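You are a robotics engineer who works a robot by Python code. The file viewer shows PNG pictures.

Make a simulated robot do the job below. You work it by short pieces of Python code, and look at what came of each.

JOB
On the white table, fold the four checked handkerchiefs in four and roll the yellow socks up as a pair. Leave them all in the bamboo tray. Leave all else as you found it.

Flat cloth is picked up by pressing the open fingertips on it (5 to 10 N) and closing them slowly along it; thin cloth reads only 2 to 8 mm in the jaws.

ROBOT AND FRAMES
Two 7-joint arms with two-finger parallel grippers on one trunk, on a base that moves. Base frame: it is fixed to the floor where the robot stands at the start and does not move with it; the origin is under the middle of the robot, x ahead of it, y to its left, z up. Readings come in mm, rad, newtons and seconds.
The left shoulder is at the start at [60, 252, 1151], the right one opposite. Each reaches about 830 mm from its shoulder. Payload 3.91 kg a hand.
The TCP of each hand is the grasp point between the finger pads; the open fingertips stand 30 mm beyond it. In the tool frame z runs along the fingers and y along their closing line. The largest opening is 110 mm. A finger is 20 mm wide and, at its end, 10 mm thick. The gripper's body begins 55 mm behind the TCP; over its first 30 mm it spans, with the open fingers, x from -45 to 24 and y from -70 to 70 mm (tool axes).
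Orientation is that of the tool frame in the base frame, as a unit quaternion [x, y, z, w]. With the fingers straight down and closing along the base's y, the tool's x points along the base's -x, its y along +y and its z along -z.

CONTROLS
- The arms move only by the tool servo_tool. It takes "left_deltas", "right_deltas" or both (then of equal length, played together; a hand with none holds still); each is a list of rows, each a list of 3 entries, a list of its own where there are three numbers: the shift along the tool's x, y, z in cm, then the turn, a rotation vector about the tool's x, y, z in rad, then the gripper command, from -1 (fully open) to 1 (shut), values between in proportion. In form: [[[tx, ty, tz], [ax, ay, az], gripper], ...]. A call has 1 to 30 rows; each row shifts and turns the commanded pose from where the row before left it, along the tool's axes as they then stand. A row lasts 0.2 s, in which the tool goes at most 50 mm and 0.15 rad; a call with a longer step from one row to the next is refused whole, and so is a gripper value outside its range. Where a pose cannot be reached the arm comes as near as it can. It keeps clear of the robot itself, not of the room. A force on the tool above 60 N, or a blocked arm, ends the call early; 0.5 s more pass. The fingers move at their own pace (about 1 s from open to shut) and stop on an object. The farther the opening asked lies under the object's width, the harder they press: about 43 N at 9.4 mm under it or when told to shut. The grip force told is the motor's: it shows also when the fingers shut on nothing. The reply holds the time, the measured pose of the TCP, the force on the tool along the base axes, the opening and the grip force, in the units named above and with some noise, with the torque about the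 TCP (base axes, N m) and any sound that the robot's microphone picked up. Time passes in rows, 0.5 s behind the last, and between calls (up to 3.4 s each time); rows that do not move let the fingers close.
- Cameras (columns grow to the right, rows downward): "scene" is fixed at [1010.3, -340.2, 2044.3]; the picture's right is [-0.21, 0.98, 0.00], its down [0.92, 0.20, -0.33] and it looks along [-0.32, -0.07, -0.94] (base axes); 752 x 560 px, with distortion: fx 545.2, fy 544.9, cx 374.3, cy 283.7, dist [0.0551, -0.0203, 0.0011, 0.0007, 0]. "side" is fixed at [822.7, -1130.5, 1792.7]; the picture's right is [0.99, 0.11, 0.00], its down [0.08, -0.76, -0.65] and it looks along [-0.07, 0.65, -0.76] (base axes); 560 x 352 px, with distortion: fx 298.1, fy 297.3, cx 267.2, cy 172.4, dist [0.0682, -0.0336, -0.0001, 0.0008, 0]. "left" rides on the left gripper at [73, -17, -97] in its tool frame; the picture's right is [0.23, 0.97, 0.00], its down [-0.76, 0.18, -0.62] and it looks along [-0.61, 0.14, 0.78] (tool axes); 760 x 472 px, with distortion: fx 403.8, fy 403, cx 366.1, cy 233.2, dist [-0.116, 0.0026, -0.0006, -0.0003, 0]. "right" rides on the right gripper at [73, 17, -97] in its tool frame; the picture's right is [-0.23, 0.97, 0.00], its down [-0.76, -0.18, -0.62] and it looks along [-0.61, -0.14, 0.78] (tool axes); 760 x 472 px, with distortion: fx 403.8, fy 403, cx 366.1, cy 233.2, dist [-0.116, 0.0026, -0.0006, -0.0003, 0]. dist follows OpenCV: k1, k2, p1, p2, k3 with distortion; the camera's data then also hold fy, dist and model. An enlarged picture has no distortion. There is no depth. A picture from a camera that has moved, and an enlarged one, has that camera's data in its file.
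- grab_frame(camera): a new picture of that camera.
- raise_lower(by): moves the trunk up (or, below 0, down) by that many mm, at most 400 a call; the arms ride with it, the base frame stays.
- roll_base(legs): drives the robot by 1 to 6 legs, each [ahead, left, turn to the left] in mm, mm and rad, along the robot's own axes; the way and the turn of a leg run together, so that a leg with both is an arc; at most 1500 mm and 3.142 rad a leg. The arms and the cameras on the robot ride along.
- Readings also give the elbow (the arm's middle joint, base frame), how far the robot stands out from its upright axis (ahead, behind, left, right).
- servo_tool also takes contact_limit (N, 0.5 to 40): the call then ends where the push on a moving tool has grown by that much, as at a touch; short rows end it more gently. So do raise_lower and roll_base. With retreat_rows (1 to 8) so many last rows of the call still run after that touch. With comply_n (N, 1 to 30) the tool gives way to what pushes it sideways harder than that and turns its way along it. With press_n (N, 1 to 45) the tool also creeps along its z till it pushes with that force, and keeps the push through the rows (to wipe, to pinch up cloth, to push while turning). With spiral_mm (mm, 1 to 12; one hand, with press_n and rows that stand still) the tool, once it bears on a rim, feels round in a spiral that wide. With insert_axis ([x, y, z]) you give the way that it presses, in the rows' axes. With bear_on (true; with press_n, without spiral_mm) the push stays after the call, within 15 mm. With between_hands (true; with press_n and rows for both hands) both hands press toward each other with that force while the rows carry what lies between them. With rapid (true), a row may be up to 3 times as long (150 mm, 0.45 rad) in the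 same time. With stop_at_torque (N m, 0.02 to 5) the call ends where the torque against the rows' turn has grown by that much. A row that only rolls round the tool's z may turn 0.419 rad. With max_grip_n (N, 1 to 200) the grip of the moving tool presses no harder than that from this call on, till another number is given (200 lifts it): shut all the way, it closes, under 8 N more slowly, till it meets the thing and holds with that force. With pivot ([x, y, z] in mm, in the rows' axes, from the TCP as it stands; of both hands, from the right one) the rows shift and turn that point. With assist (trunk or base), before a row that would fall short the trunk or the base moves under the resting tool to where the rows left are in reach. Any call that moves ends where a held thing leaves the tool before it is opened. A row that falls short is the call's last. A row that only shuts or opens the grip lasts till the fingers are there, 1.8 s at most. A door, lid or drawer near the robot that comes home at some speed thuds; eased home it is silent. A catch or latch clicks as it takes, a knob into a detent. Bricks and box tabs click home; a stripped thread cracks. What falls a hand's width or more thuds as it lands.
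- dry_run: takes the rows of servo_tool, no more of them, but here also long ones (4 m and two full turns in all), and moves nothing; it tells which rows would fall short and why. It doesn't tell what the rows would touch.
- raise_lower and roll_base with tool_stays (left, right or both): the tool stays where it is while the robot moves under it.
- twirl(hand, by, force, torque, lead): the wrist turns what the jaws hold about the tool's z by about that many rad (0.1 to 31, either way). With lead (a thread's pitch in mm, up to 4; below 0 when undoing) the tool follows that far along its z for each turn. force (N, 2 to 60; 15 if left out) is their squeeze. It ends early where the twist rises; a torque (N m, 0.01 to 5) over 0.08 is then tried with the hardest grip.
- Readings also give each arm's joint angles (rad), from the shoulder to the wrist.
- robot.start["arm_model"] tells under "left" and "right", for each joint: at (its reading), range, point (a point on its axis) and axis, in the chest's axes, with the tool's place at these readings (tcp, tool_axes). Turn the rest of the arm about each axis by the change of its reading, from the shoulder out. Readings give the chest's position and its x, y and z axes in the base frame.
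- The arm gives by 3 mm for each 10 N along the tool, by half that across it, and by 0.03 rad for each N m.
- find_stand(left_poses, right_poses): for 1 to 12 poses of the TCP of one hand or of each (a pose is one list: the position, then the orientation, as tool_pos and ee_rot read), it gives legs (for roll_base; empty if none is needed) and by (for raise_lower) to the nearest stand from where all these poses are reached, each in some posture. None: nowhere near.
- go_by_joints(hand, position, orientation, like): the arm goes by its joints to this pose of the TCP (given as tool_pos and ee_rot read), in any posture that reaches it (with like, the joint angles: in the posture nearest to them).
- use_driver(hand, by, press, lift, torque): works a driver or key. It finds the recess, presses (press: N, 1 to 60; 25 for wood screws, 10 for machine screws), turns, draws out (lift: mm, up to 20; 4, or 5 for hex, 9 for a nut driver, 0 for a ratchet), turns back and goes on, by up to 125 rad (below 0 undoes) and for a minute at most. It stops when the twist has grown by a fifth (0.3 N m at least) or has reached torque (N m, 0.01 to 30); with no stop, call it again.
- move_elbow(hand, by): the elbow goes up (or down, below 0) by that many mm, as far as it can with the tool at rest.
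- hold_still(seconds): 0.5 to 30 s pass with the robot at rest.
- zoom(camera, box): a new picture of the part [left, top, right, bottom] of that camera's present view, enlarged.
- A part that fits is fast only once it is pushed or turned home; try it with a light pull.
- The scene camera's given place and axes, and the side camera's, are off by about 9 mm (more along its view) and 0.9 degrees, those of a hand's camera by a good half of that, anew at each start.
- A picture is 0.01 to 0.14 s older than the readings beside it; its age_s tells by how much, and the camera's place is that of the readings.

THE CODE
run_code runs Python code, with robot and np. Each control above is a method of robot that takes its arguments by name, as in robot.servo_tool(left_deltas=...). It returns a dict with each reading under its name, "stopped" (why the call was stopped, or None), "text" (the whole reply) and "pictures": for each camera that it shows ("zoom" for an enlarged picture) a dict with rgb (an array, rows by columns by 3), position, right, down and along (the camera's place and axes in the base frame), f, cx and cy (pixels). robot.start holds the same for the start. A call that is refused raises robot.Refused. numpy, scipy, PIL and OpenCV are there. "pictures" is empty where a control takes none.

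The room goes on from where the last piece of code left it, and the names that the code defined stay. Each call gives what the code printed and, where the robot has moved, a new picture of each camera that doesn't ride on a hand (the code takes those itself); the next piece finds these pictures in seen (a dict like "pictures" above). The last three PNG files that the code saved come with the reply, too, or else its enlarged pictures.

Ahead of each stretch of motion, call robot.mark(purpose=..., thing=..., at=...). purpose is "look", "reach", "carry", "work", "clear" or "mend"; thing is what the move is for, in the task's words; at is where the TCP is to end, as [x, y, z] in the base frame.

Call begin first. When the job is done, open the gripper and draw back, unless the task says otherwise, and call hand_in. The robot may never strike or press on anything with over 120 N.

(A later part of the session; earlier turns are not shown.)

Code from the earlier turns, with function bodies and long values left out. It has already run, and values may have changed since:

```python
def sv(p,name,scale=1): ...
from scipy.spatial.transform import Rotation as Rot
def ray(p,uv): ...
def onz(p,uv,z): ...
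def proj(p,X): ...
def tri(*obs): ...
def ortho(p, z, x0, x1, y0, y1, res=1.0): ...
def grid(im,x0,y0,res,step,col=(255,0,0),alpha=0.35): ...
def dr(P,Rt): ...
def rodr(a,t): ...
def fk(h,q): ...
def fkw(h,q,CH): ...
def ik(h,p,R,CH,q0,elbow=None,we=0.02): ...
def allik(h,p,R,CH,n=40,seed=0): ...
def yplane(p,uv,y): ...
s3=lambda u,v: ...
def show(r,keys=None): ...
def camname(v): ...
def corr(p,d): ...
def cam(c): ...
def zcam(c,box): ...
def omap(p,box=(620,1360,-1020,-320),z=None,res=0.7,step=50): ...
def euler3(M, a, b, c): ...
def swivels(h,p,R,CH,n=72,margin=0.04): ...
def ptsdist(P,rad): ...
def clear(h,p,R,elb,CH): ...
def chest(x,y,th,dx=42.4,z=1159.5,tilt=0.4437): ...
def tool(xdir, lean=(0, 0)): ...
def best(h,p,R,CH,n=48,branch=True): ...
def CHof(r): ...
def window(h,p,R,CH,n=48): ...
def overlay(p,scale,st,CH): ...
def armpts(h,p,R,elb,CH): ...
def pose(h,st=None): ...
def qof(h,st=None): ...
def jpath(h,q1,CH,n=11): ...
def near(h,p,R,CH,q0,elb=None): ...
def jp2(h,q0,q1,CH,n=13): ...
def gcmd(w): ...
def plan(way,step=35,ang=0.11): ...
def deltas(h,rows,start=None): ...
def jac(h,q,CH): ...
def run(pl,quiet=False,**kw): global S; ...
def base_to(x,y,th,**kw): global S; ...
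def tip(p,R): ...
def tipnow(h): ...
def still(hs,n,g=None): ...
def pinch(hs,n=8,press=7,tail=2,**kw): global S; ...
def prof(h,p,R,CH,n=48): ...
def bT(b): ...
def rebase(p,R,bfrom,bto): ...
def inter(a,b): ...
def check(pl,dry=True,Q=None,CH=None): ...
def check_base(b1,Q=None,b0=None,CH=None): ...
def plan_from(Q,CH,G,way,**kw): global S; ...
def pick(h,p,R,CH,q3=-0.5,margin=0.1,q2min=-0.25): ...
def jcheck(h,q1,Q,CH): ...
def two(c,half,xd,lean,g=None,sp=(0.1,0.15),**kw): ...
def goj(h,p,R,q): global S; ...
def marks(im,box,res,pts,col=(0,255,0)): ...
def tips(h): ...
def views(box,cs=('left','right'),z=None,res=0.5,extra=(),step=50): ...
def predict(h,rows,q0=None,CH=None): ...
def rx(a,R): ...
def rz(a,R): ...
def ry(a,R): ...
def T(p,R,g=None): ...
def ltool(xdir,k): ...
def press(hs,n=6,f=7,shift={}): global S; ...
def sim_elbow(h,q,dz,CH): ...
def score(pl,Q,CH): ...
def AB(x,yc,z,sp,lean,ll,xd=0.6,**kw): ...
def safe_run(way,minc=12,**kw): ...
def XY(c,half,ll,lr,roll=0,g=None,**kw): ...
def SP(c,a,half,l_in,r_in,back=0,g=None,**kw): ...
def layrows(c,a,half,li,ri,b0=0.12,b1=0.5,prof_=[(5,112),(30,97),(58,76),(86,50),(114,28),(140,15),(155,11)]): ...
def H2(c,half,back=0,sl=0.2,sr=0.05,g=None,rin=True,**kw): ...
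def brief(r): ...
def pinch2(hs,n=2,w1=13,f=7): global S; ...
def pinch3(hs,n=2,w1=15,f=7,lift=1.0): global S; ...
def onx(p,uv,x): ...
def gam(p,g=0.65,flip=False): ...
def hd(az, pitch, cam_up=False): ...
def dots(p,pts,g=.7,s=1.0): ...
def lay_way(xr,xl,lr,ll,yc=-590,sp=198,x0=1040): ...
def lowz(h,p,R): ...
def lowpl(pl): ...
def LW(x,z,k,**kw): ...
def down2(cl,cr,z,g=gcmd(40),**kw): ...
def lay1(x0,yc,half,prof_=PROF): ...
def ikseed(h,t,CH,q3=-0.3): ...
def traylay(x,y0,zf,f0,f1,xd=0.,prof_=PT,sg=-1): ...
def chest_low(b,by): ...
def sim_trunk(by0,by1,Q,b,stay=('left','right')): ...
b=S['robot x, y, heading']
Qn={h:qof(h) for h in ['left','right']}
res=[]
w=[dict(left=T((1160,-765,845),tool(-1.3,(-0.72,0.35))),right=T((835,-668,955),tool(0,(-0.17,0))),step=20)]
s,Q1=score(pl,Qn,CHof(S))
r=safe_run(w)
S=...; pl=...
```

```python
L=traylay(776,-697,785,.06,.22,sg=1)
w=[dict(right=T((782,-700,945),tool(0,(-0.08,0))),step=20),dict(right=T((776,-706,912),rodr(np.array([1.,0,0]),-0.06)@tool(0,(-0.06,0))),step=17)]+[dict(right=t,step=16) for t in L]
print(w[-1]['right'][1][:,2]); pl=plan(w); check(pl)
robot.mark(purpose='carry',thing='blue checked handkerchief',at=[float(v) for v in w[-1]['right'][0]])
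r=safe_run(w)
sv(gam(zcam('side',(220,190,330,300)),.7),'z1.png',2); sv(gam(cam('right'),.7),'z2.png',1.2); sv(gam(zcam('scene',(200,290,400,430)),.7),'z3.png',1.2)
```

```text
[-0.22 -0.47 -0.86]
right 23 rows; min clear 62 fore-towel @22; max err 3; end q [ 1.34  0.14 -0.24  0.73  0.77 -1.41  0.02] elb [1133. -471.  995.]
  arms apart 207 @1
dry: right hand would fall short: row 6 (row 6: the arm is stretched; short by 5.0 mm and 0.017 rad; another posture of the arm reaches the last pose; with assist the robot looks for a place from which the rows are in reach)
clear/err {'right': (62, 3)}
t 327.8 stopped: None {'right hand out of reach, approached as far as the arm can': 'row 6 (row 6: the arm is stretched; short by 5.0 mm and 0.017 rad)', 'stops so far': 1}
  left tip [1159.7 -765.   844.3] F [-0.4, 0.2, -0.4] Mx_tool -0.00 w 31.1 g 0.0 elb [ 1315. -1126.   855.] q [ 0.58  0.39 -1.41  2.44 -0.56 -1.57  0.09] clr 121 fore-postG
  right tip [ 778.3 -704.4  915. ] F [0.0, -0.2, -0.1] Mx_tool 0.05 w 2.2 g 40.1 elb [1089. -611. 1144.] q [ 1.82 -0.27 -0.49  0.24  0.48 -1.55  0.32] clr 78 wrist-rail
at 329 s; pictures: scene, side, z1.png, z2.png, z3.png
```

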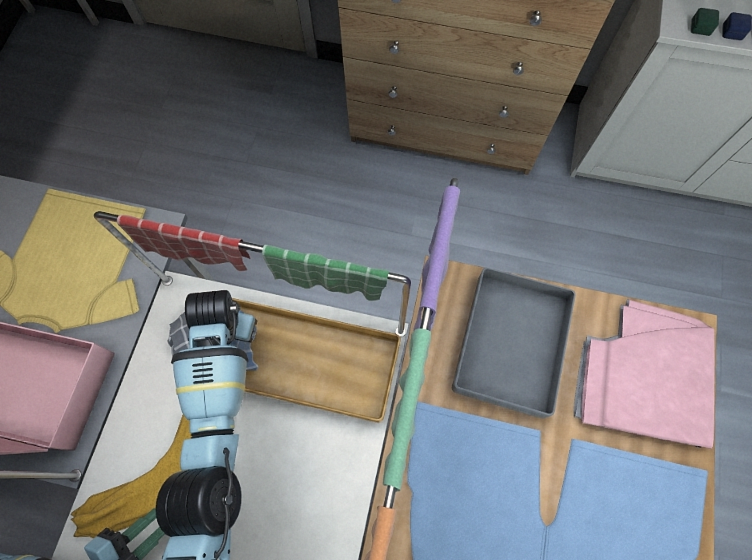

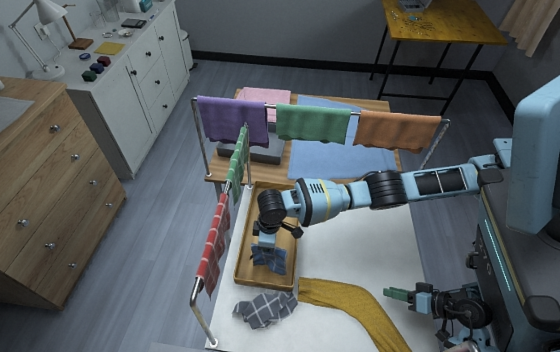

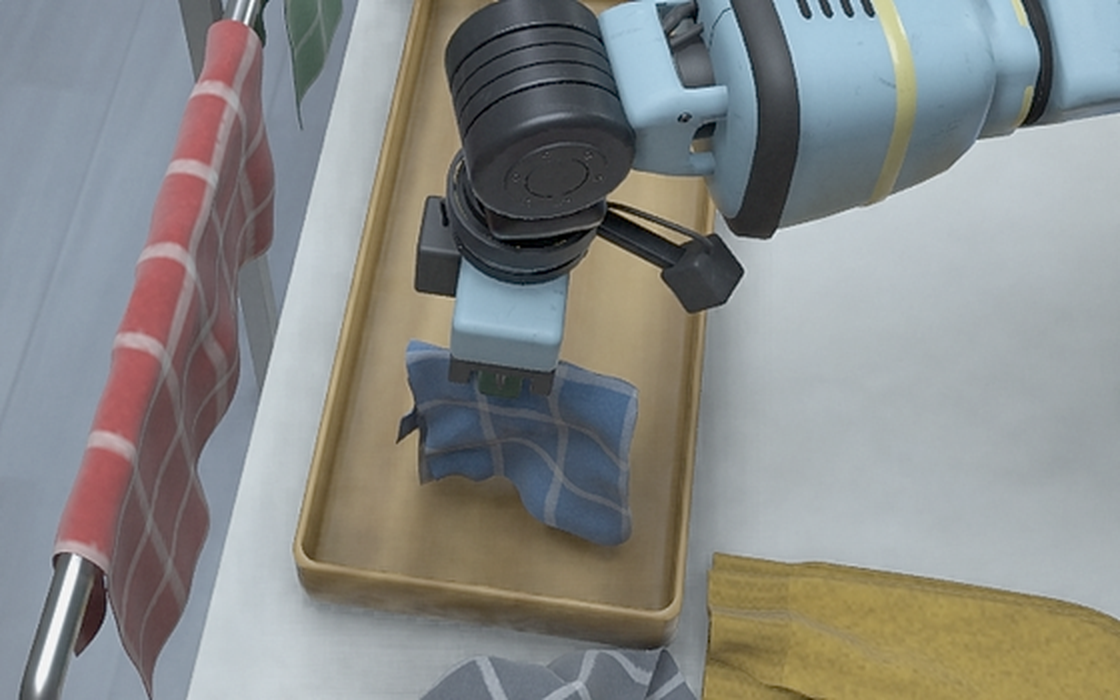

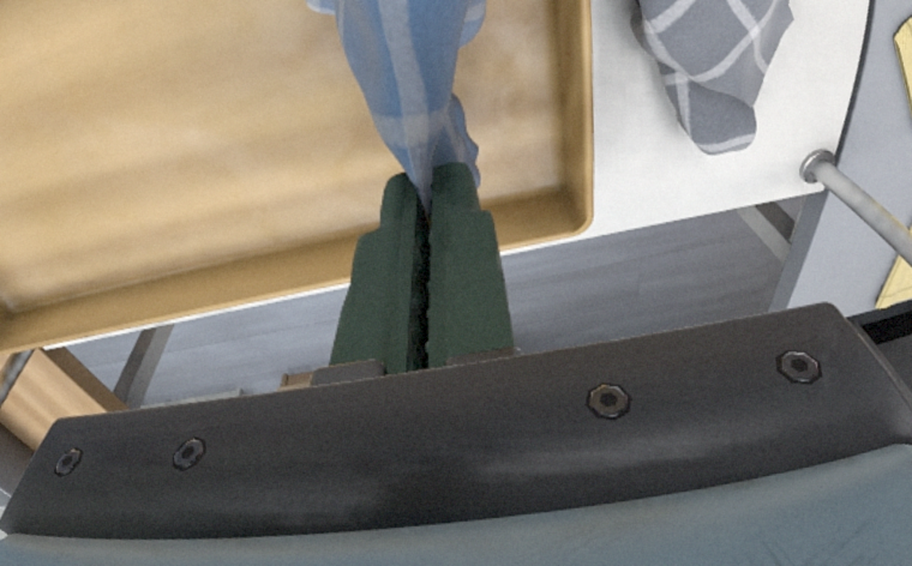

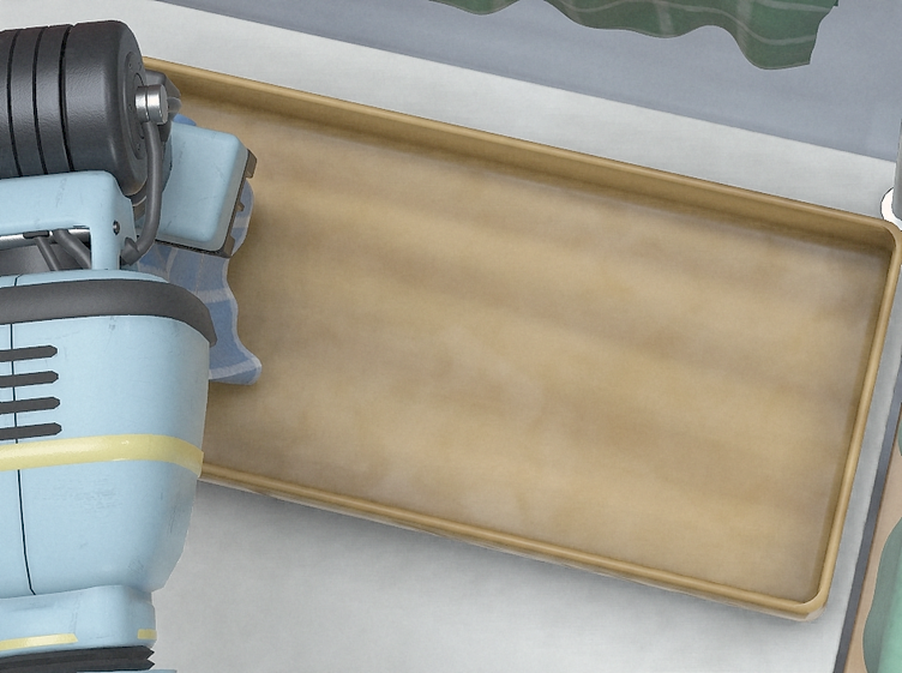

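```python
PT2=[(10,116,.2),(34,100,.28),(62,79,.36),(90,53,.43),(118,30,.48),(142,17,.52),(156,13,.52)]
L=traylay(779,-704,785,.10,.22,sg=1,prof_=PT2)
w=[dict(right=t,step=16) for t in L]; pl=plan(w); check(pl)
dr=robot.dry_run(right_deltas=deltas('right',pl['right']))['text']
if 'every row' in dr:
    robot.mark(purpose='carry',thing='blue checked handkerchief',at=[float(v) for v in w[-1]['right'][0]])
    r=safe_run(w)
    sv(gam(zcam('side',(220,190,330,300)),.7),'z1.png',2); sv(gam(cam('right'),.7),'z2.png',1.2); sv(gam(zcam('scene',(200,290,400,430)),.7),'z3.png',1.2)
```

```text
right 16 rows; min clear 52 fore-towel @15; max err 0; end q [ 1.34  0.16 -0.2   0.73  0.78 -1.43 -0.01] elb [1135. -465.  994.]
  arms apart 207 @1
dry: every row is in reach
clear/err {'right': (52, 0)}
t 332.3 stopped: None {'stops so far': 1}
  left tip [1159.7 -765.4  844.5] F [-0.4, 0.2, -0.3] Mx_tool -0.00 w 31.1 g 0.0 elb [ 1315. -1127.   855.] q [ 0.58  0.39 -1.41  2.44 -0.56 -1.57  0.09] clr 122 fore-postG
  right tip [ 778.8 -547.9  799.3] F [0.1, -0.3, -0.2] Mx_tool 0.08 w 2.2 g 40.6 elb [1134. -466.  995.] q [ 1.34  0.15 -0.18  0.72  0.76 -1.44 -0.02] clr 52 fore-towel
at 332 s; pictures: scene, side, z1.png, z2.png, z3.png
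```

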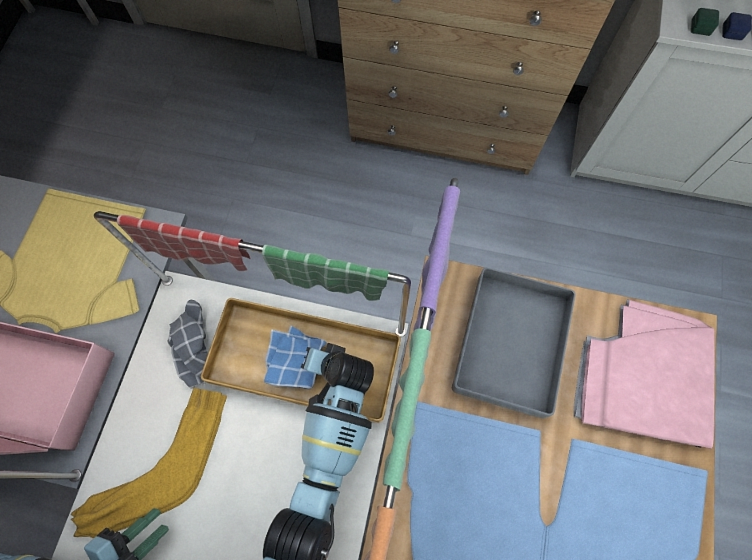

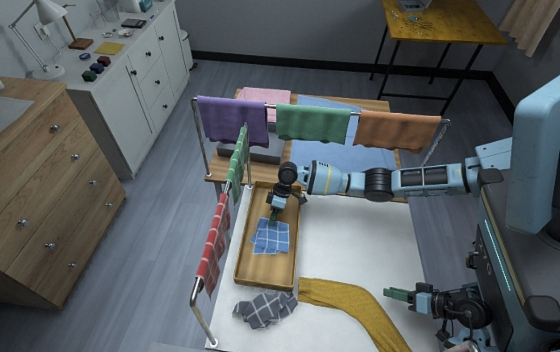

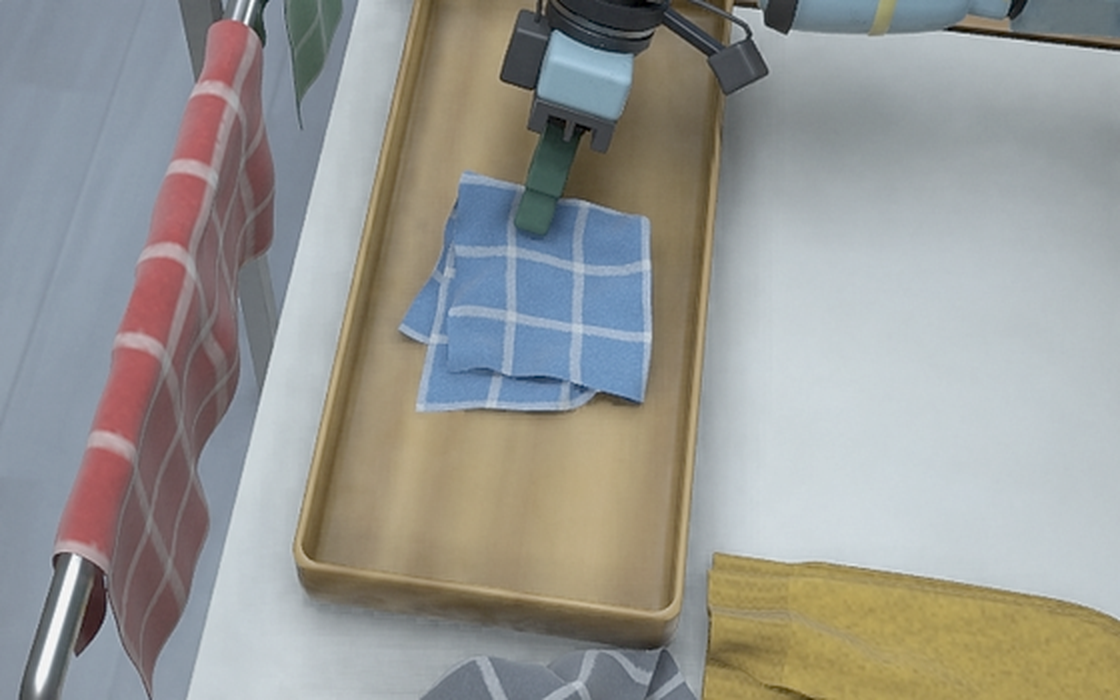

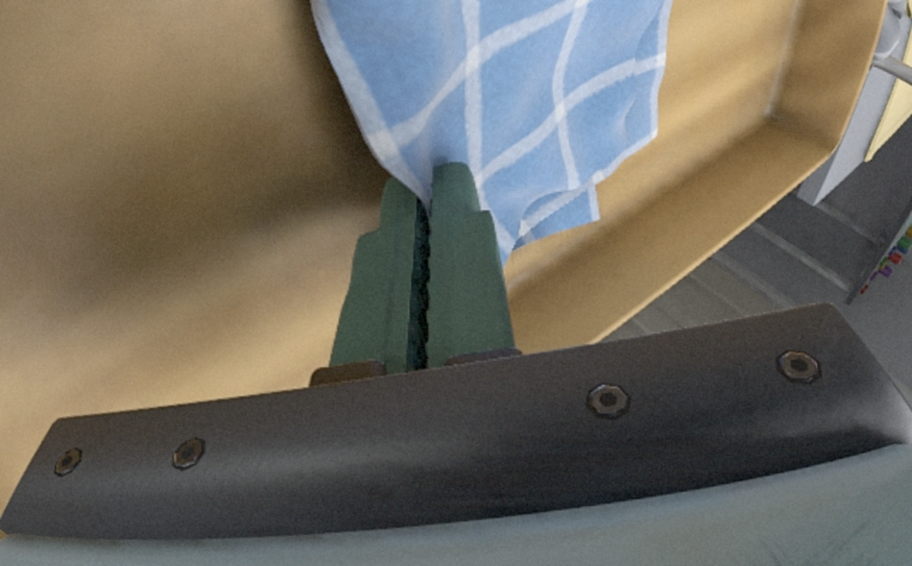

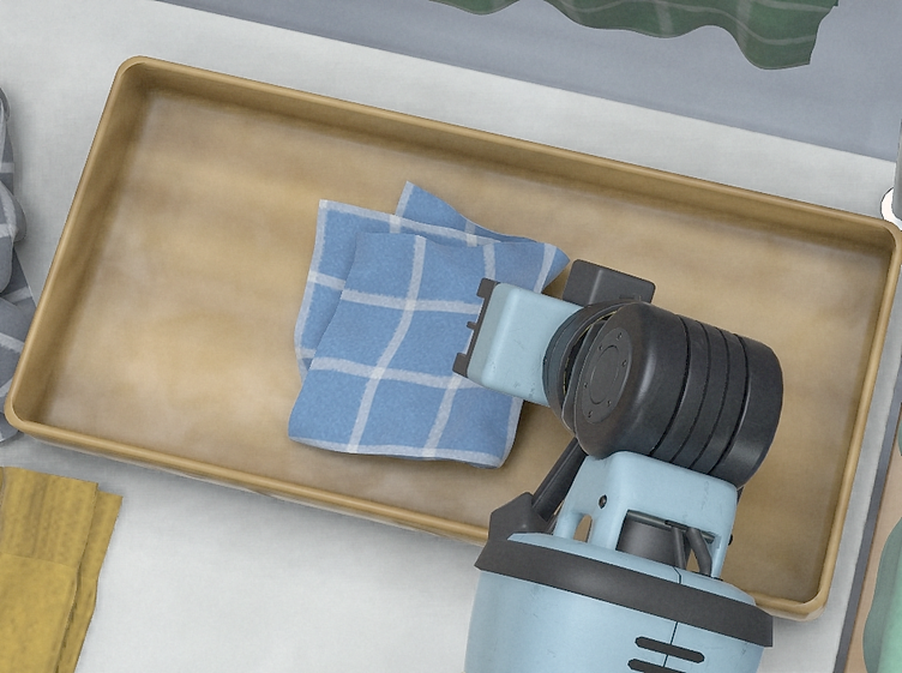

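```python
def RB_(bk,fl,yaw=0.): return Rot.from_euler('z',yaw).as_matrix()@rodr(np.array([1.,0,0]),-bk)@tool(0,(-fl,0))
w=[dict(right=T((772,-528,812),RB_(.46,.25)),step=10),dict(right=T((763,-500,812),RB_(.38,.28)),step=12),dict(right=T((760,-484,802),RB_(.38,.28)),step=10)]
pl=plan(w); check(pl); print(lowpl(pl))
dr=robot.dry_run(right_deltas=deltas('right',pl['right']))['text']
if 'every row' in dr:
    robot.mark(purpose='work',thing='blue checked handkerchief',at=[float(v) for v in w[-1]['right'][0]])
    r=safe_run(w,minc=20)
    sv(gam(zcam('side',(230,180,320,270)),.7),'z1.png',2); sv(gam(cam('right'),.7),'z2.png',1.2); sv(gam(zcam('scene',(200,290,400,430)),.7),'z3.png',1.2)
```

```text
right 8 rows; min clear 19 fore-towel @7; max err 0; end q [ 1.41  0.21 -0.22  0.63  0.7  -1.36 -0.09] elb [1127. -448. 1016.]
  arms apart 263 @0
dry: every row is in reach
{'right': 58}
clear/err {'right': (19, 0)}
NOT RUN
right 8 rows; min clear 19 fore-towel @7; max err 0; end q [ 1.41  0.21 -0.22  0.63  0.7  -1.36 -0.09] elb [1127. -448. 1016.]
  arms apart 263 @0
at 332 s; pictures: scene, side, z1.png, z2.png, z3.png
```

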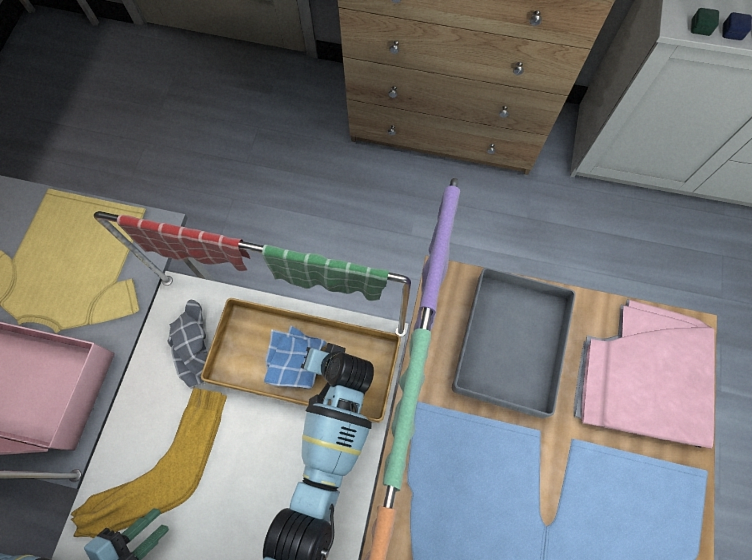

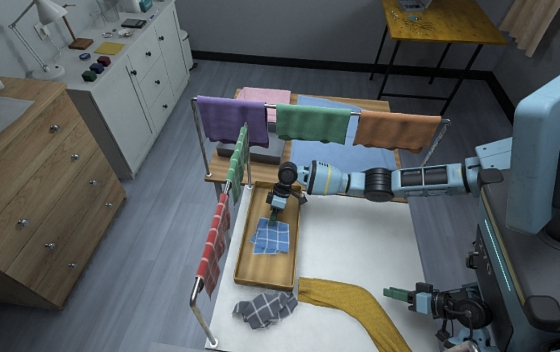

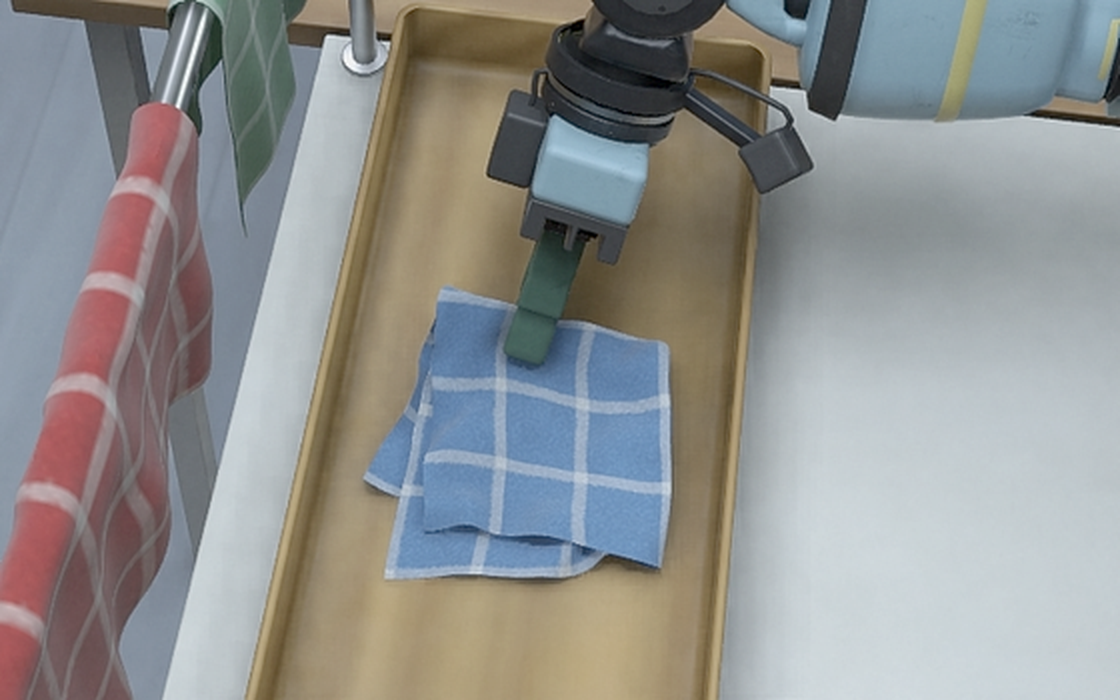

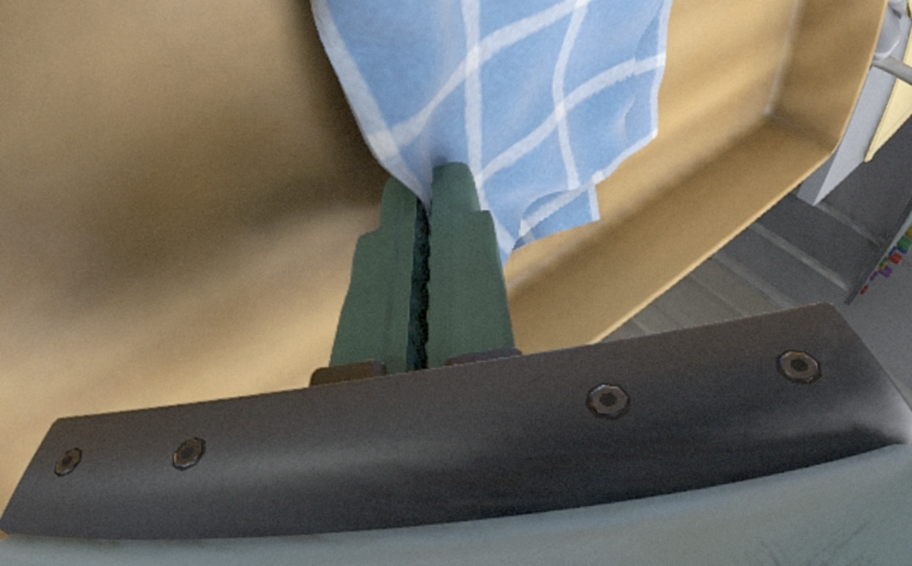

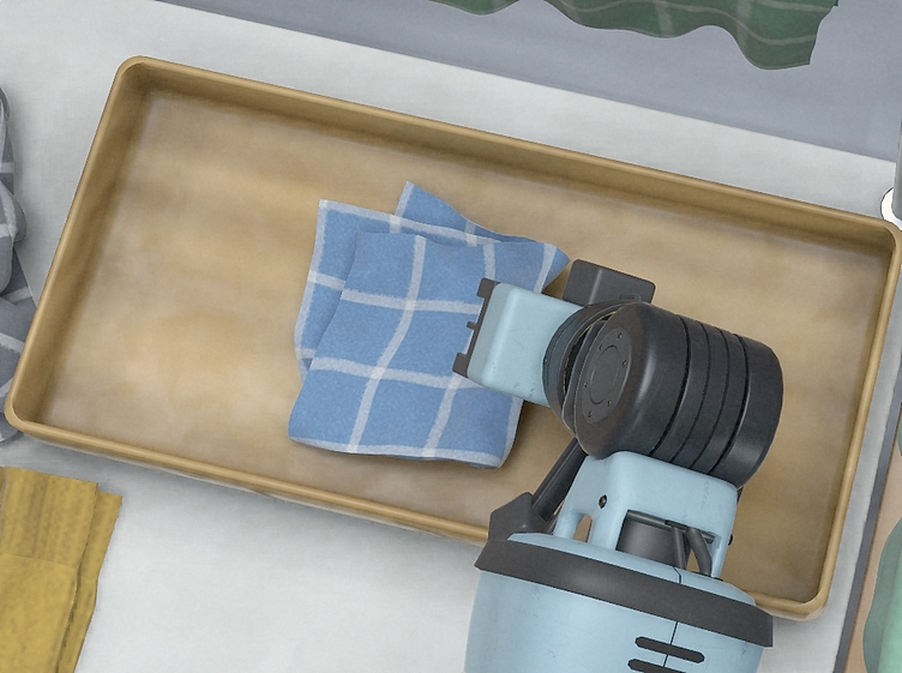

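```python
w=[dict(right=T((772,-528,812),RB_(.44,.25)),step=10),dict(right=T((763,-503,812),RB_(.34,.28)),step=12),dict(right=T((760,-490,802),RB_(.34,.28)),step=10)]
pl=plan(w)
dr=robot.dry_run(right_deltas=deltas('right',pl['right']))['text']; print(dr)
if 'every row' in dr:
    robot.mark(purpose='work',thing='blue checked handkerchief',at=[float(v) for v in w[-1]['right'][0]])
    r=safe_run(w,minc=20)
    sv(gam(zcam('side',(230,180,320,270)),.7),'z1.png',2); sv(gam(cam('right'),.7),'z2.png',1.2); sv(gam(zcam('scene',(200,290,400,430)),.7),'z3.png',1.2)
```

```text
every row is in reach
clear/err {'right': (28, 0)}
t 334.2 stopped: None {'stops so far': 1}
  left tip [1159.8 -765.4  844.5] F [-0.3, 0.2, -0.1] Mx_tool 0.01 w 31.1 g 0.0 elb [ 1315. -1127.   855.] q [ 0.58  0.39 -1.41  2.44 -0.56 -1.57  0.09] clr 122 fore-postG
  right tip [ 760.  -489.9  802.4] F [0.1, -0.3, -0.1] Mx_tool 0.05 w 2.2 g 40.0 elb [1128. -452. 1011.] q [ 1.39  0.2  -0.24  0.68  0.67 -1.37 -0.04] clr 28 fore-towel
at 334 s; pictures: scene, side, z1.png, z2.png, z3.png
```

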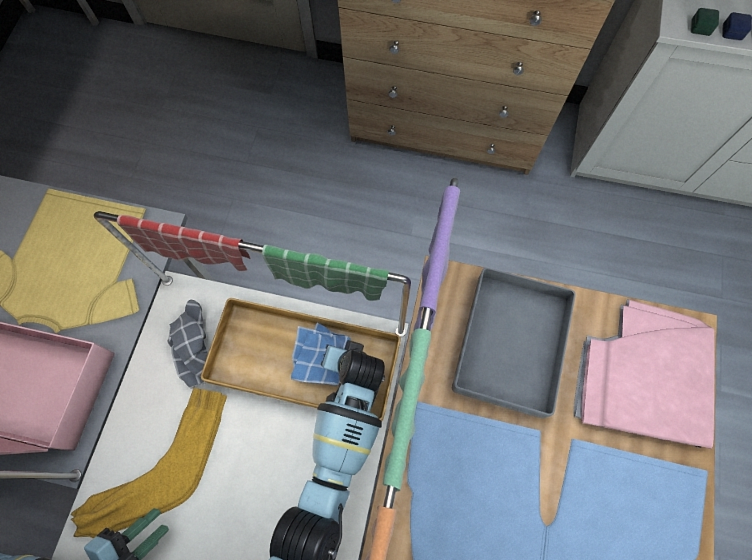

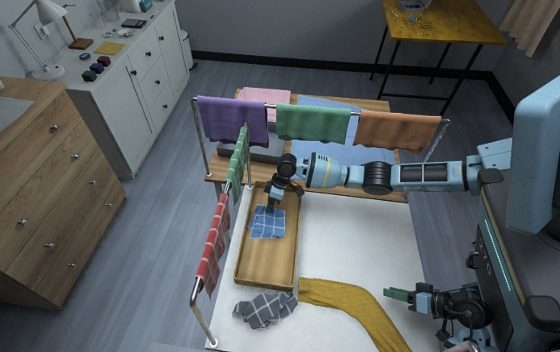

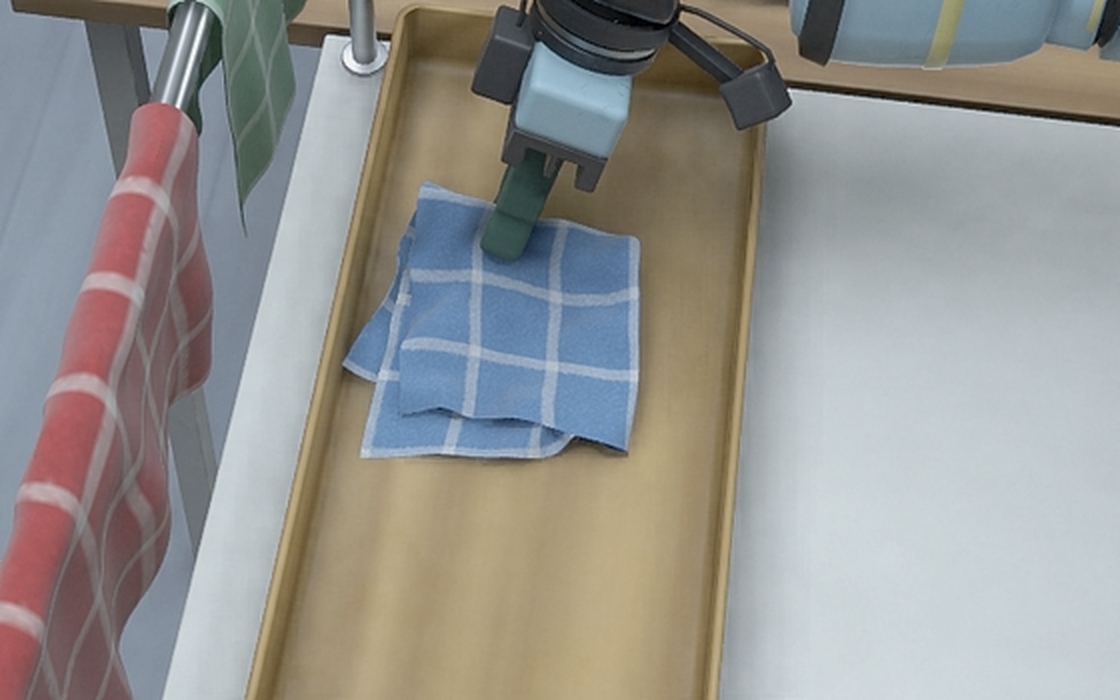

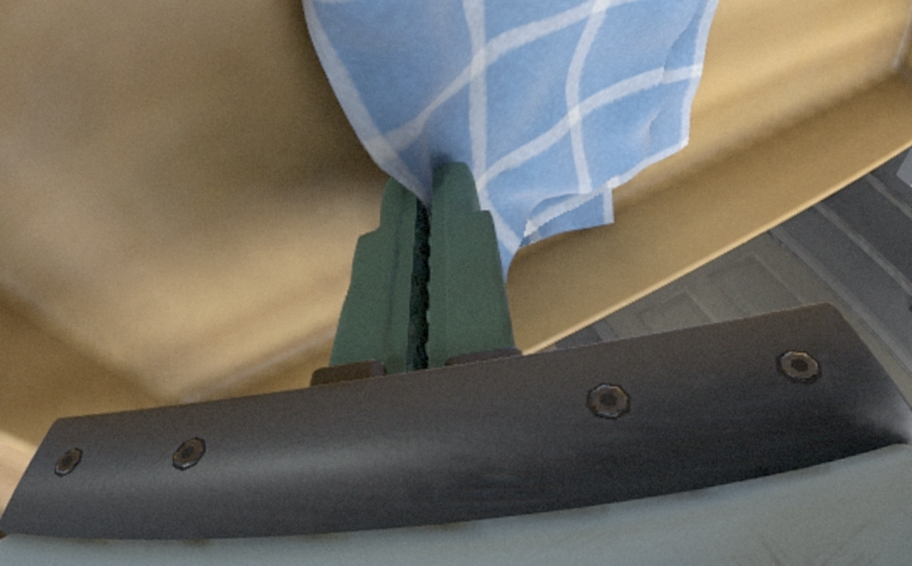

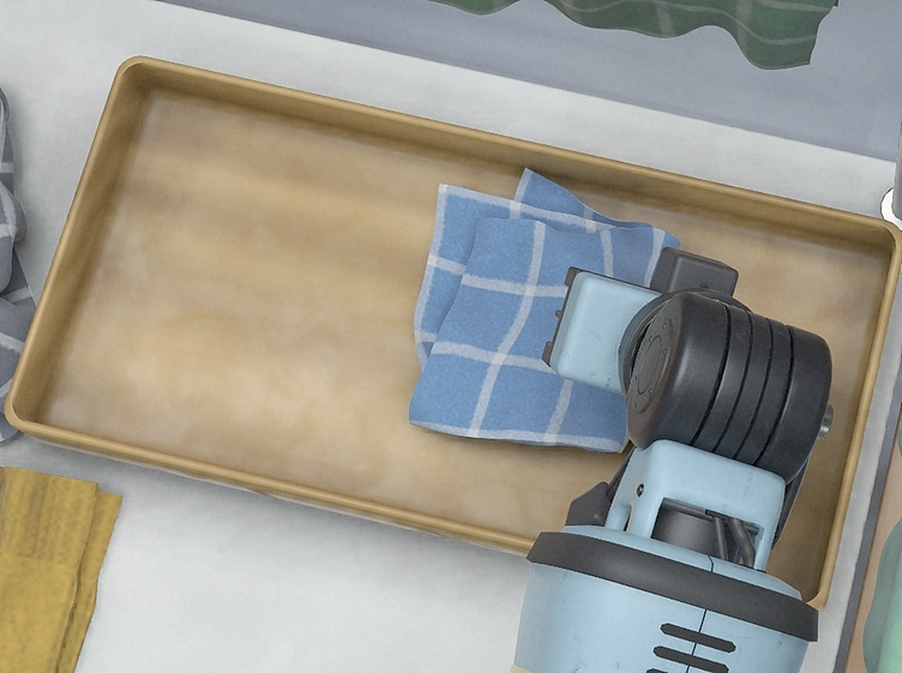

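```python
up=[dict(right=T((765,-492,835),RB_(.25,.24)),step=14),dict(right=T((772,-515,880),RB_(.1,.16)),step=16),dict(right=T((776,-540,918),RB_(-0.03,.12)),step=16)]
s,Q1=score(plan(up),{h:qof(h) for h in ['left','right']},CHof(S)); print(s)
for y0,f0,f1,x1 in [(-540,.12,.3,772),(-540,.15,.4,772),(-500,.12,.3,772)]:
    L=[T((776+(x1-776)*d/156,y0-d,785+z),RB_(-bk,f0+(f1-f0)*min(1,d/140))) for d,z,bk in PT2]
    pl=plan(up+[dict(right=t,step=16) for t in L]); print(y0,f0,f1); check(pl); print(lowpl(pl))
```

```text
{'right': (28, 0)}
-540 0.12 0.3
right 27 rows; min clear 28 fore-towel @0; max err 48; end q [ 1.42 -0.34 -0.61  0.4  -0.27 -1.34  0.5 ] elb [1131. -638. 1025.]
  arms apart 114 @26
dry: right hand would fall short: row 25, 26, 27 (row 25: the arm would meet the robot's body; short by 13.0 mm and 0.017 rad; the last pose is in reach with the trunk moved by -50.0 mm; with assist the robot looks for a place from which the rows are in reach)
{'right': 47}
-540 0.15 0.4
right 27 rows; min clear 28 fore-towel @0; max err 1; end q [ 1.6  -0.35 -1.41  0.28  0.51 -1.29  0.67] elb [1121. -653. 1062.]
  arms apart 124 @26
dry: right hand would fall short: row 27 (row 27: the arm would meet the robot's body; short by 9.0 mm and 0.0 rad; the last pose is in reach with the trunk moved by -150.0 mm; with assist the robot looks for a place from which the rows are in reach)
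{'right': 42}
-500 0.12 0.3
right 27 rows; min clear 28 fore-towel @0; max err 5; end q [ 1.58 -0.26 -1.18  0.37  0.37 -1.39  0.58] elb [1112. -623. 1057.]
  arms apart 144 @25
dry: right hand would fall short: row 27 (row 27: the arm would meet the robot's body; short by 9.0 mm and 0.0 rad; the last pose is in reach with the trunk moved by -150.0 mm; with assist the robot looks for a place from which the rows are in reach)
{'right': 47}
at 334 s; pictures: scene, side
```

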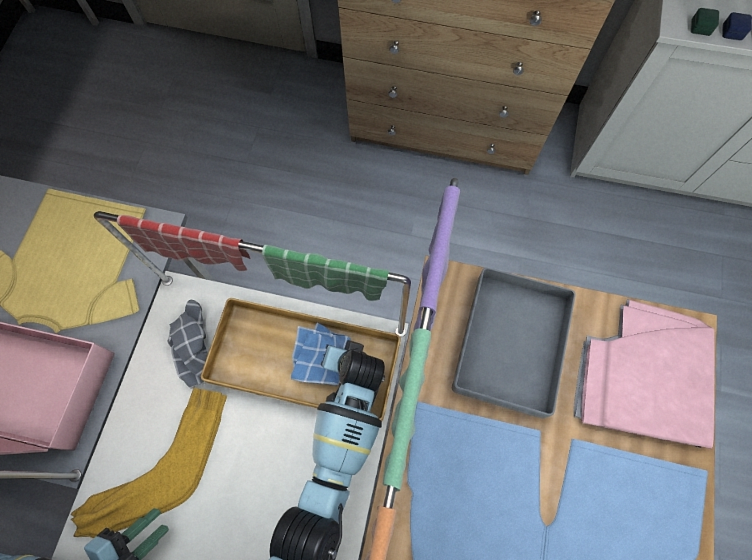

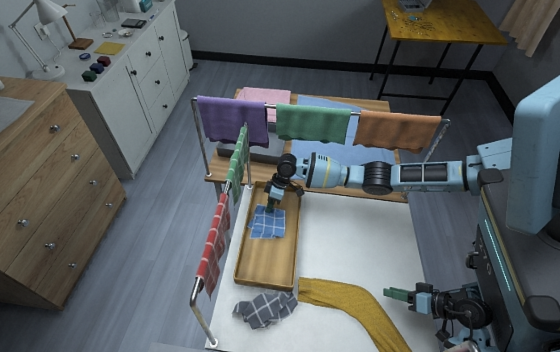

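```python
up=[dict(right=T((765,-490,835),RB_(.24,.24)),step=14),dict(right=T((772,-480,880),RB_(.08,.17)),step=16),dict(right=T((777,-468,920),RB_(-0.06,.13)),step=14)]
L=[T((777-6*d/156,-468-d,785+z),RB_(-bk,.13+.19*min(1,d/140))) for d,z,bk in PT2]
pl=plan(up+[dict(right=t,step=16) for t in L]); check(pl,False)
dr=robot.dry_run(right_deltas=deltas('right',pl['right']))['text']; print(dr)
if 'every row' in dr:
    robot.mark(purpose='mend',thing='blue checked handkerchief',at=[float(v) for v in L[-1][0]])
    r=safe_run(up,minc=20)
    sv(gam(zcam('side',(230,170,320,260)),.7),'z1.png',2); sv(gam(cam('right'),.7),'z2.png',1.2); sv(gam(zcam('scene',(200,290,400,430)),.7),'z3.png',1.2)
```

```text
right 25 rows; min clear 28 fore-towel @0; max err 0; end q [ 1.47 -0.19 -0.85  0.53  0.03 -1.45  0.48] elb [1116. -596. 1029.]
  arms apart 156 @24
every row is in reach
clear/err {'right': (28, 0)}
t 336.4 stopped: None {'stops so far': 1}
  left tip [1159.8 -765.5  844.5] F [-0.4, 0.2, -0.2] Mx_tool 0.00 w 31.1 g 0.2 elb [ 1315. -1127.   855.] q [ 0.58  0.39 -1.41  2.44 -0.56 -1.57  0.09] clr 122 fore-postG
  right tip [ 777.6 -468.2  919.6] F [0.1, -0.3, -0.2] Mx_tool 0.01 w 2.2 g 40.4 elb [1105. -455. 1061.] q [ 1.57  0.2  -0.45  0.85  0.45 -1.78  0.11] clr 46 elbow-towel
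at 338 s; pictures: scene, side, z1.png, z2.png, z3.png
```

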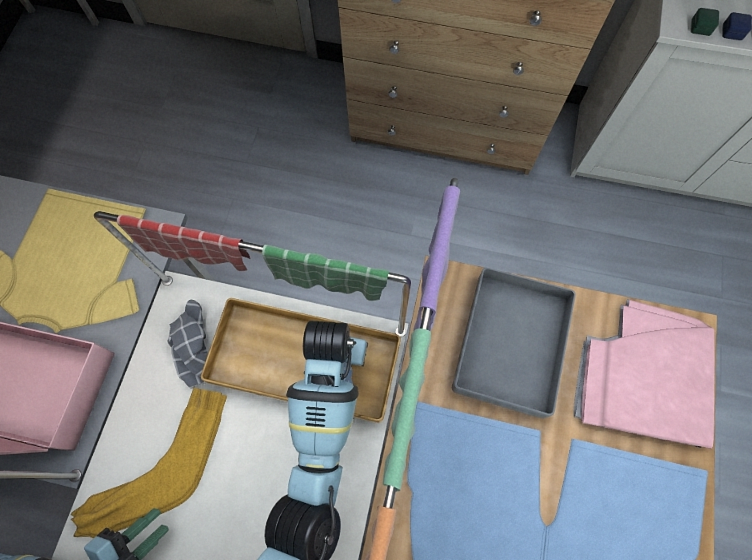

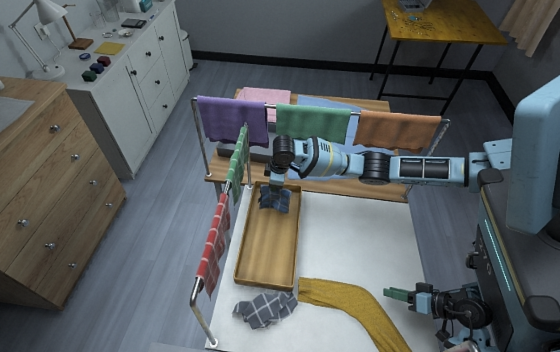

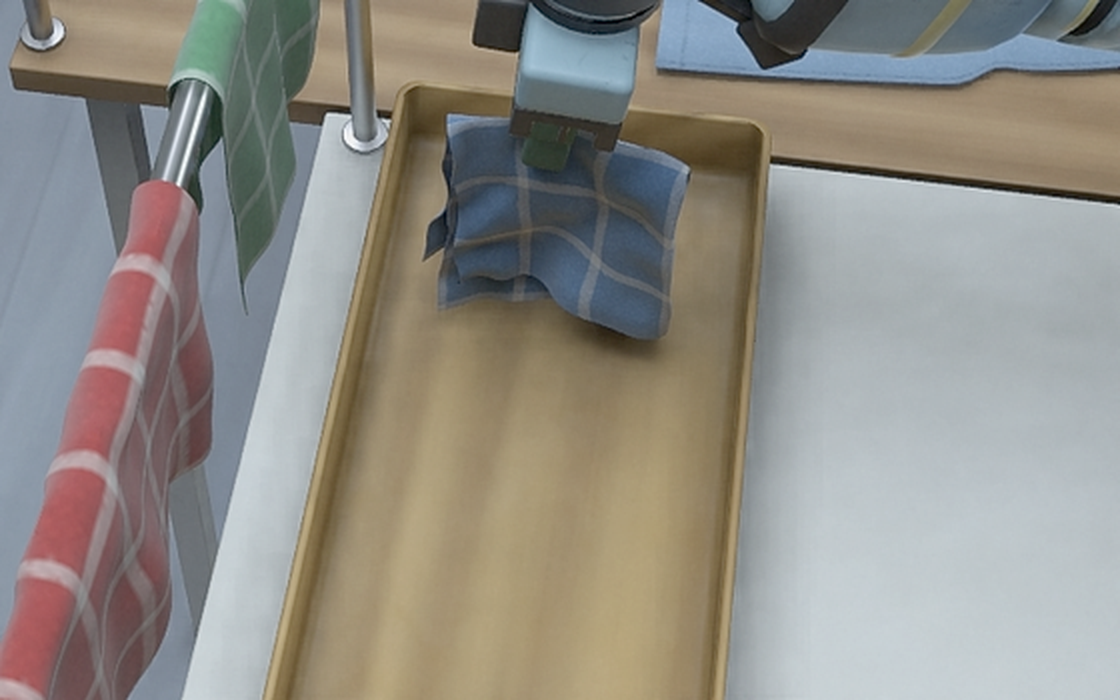

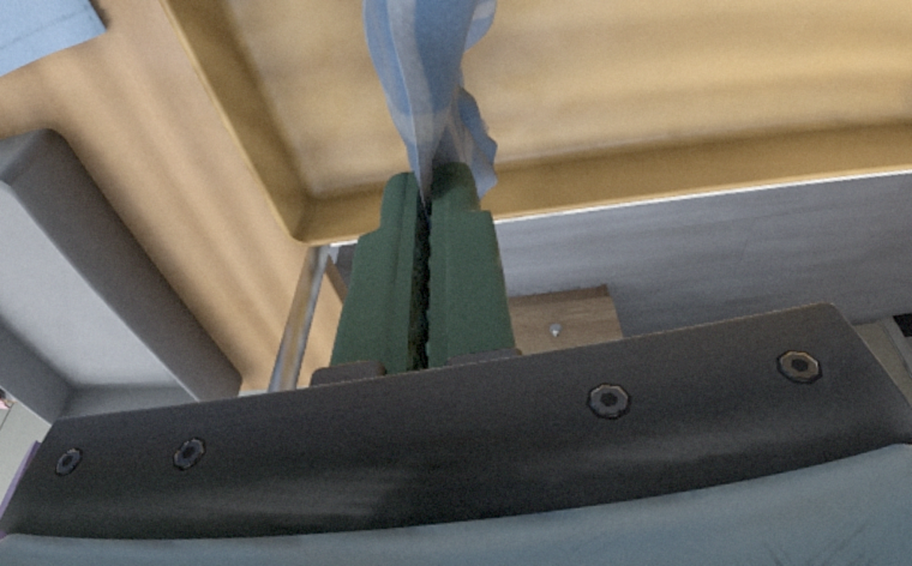

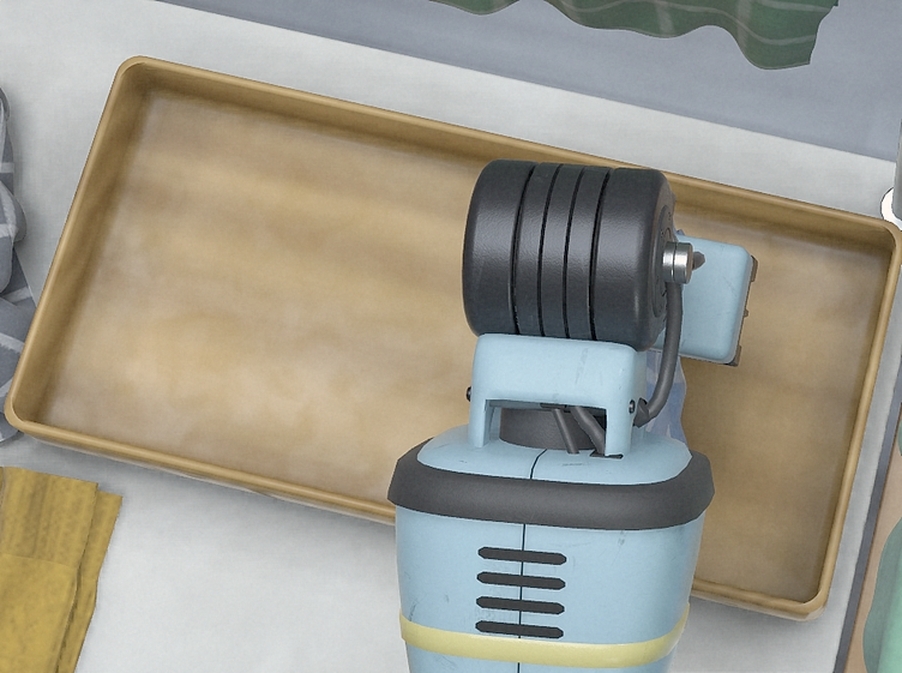

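```python
PT3=[(12,126,.28),(36,108,.38),(64,85,.44),(92,57,.48),(120,32,.5),(144,17,.52),(158,13,.52)]
L=[T((777-6*d/156,-468-d,785+z),RB_(-bk,.13+.19*min(1,d/140))) for d,z,bk in PT3]
w=[dict(right=t,step=16,ang=0.08) for t in L]; pl=plan(w)
dr=robot.dry_run(right_deltas=deltas('right',pl['right']))['text']; print(dr)
if 'every row' in dr:
    r=safe_run(w,minc=20)
    sv(gam(zcam('side',(230,190,320,280)),.7),'z1.png',2); sv(gam(cam('right'),.7),'z2.png',1.2); sv(gam(zcam('scene',(200,290,400,430)),.7),'z3.png',1.2)
```

```text
every row is in reach
clear/err {'right': (52, 0)}
t 342.0 stopped: None {'stops so far': 1}
  left tip [1159.8 -765.4  844.5] F [-0.4, 0.1, -0.3] Mx_tool 0.01 w 31.1 g 0.0 elb [ 1315. -1127.   855.] q [ 0.58  0.39 -1.41  2.44 -0.56 -1.57  0.09] clr 122 fore-postG
  right tip [ 771.1 -625.1  798. ] F [0.3, -0.1, 0.5] Mx_tool -0.02 w 2.2 g 40.5 elb [1117. -598. 1029.] q [ 1.47 -0.2  -0.82  0.53  0.01 -1.45  0.48] clr 131 upper-railW
at 342 s; pictures: scene, side, z1.png, z2.png, z3.png
```

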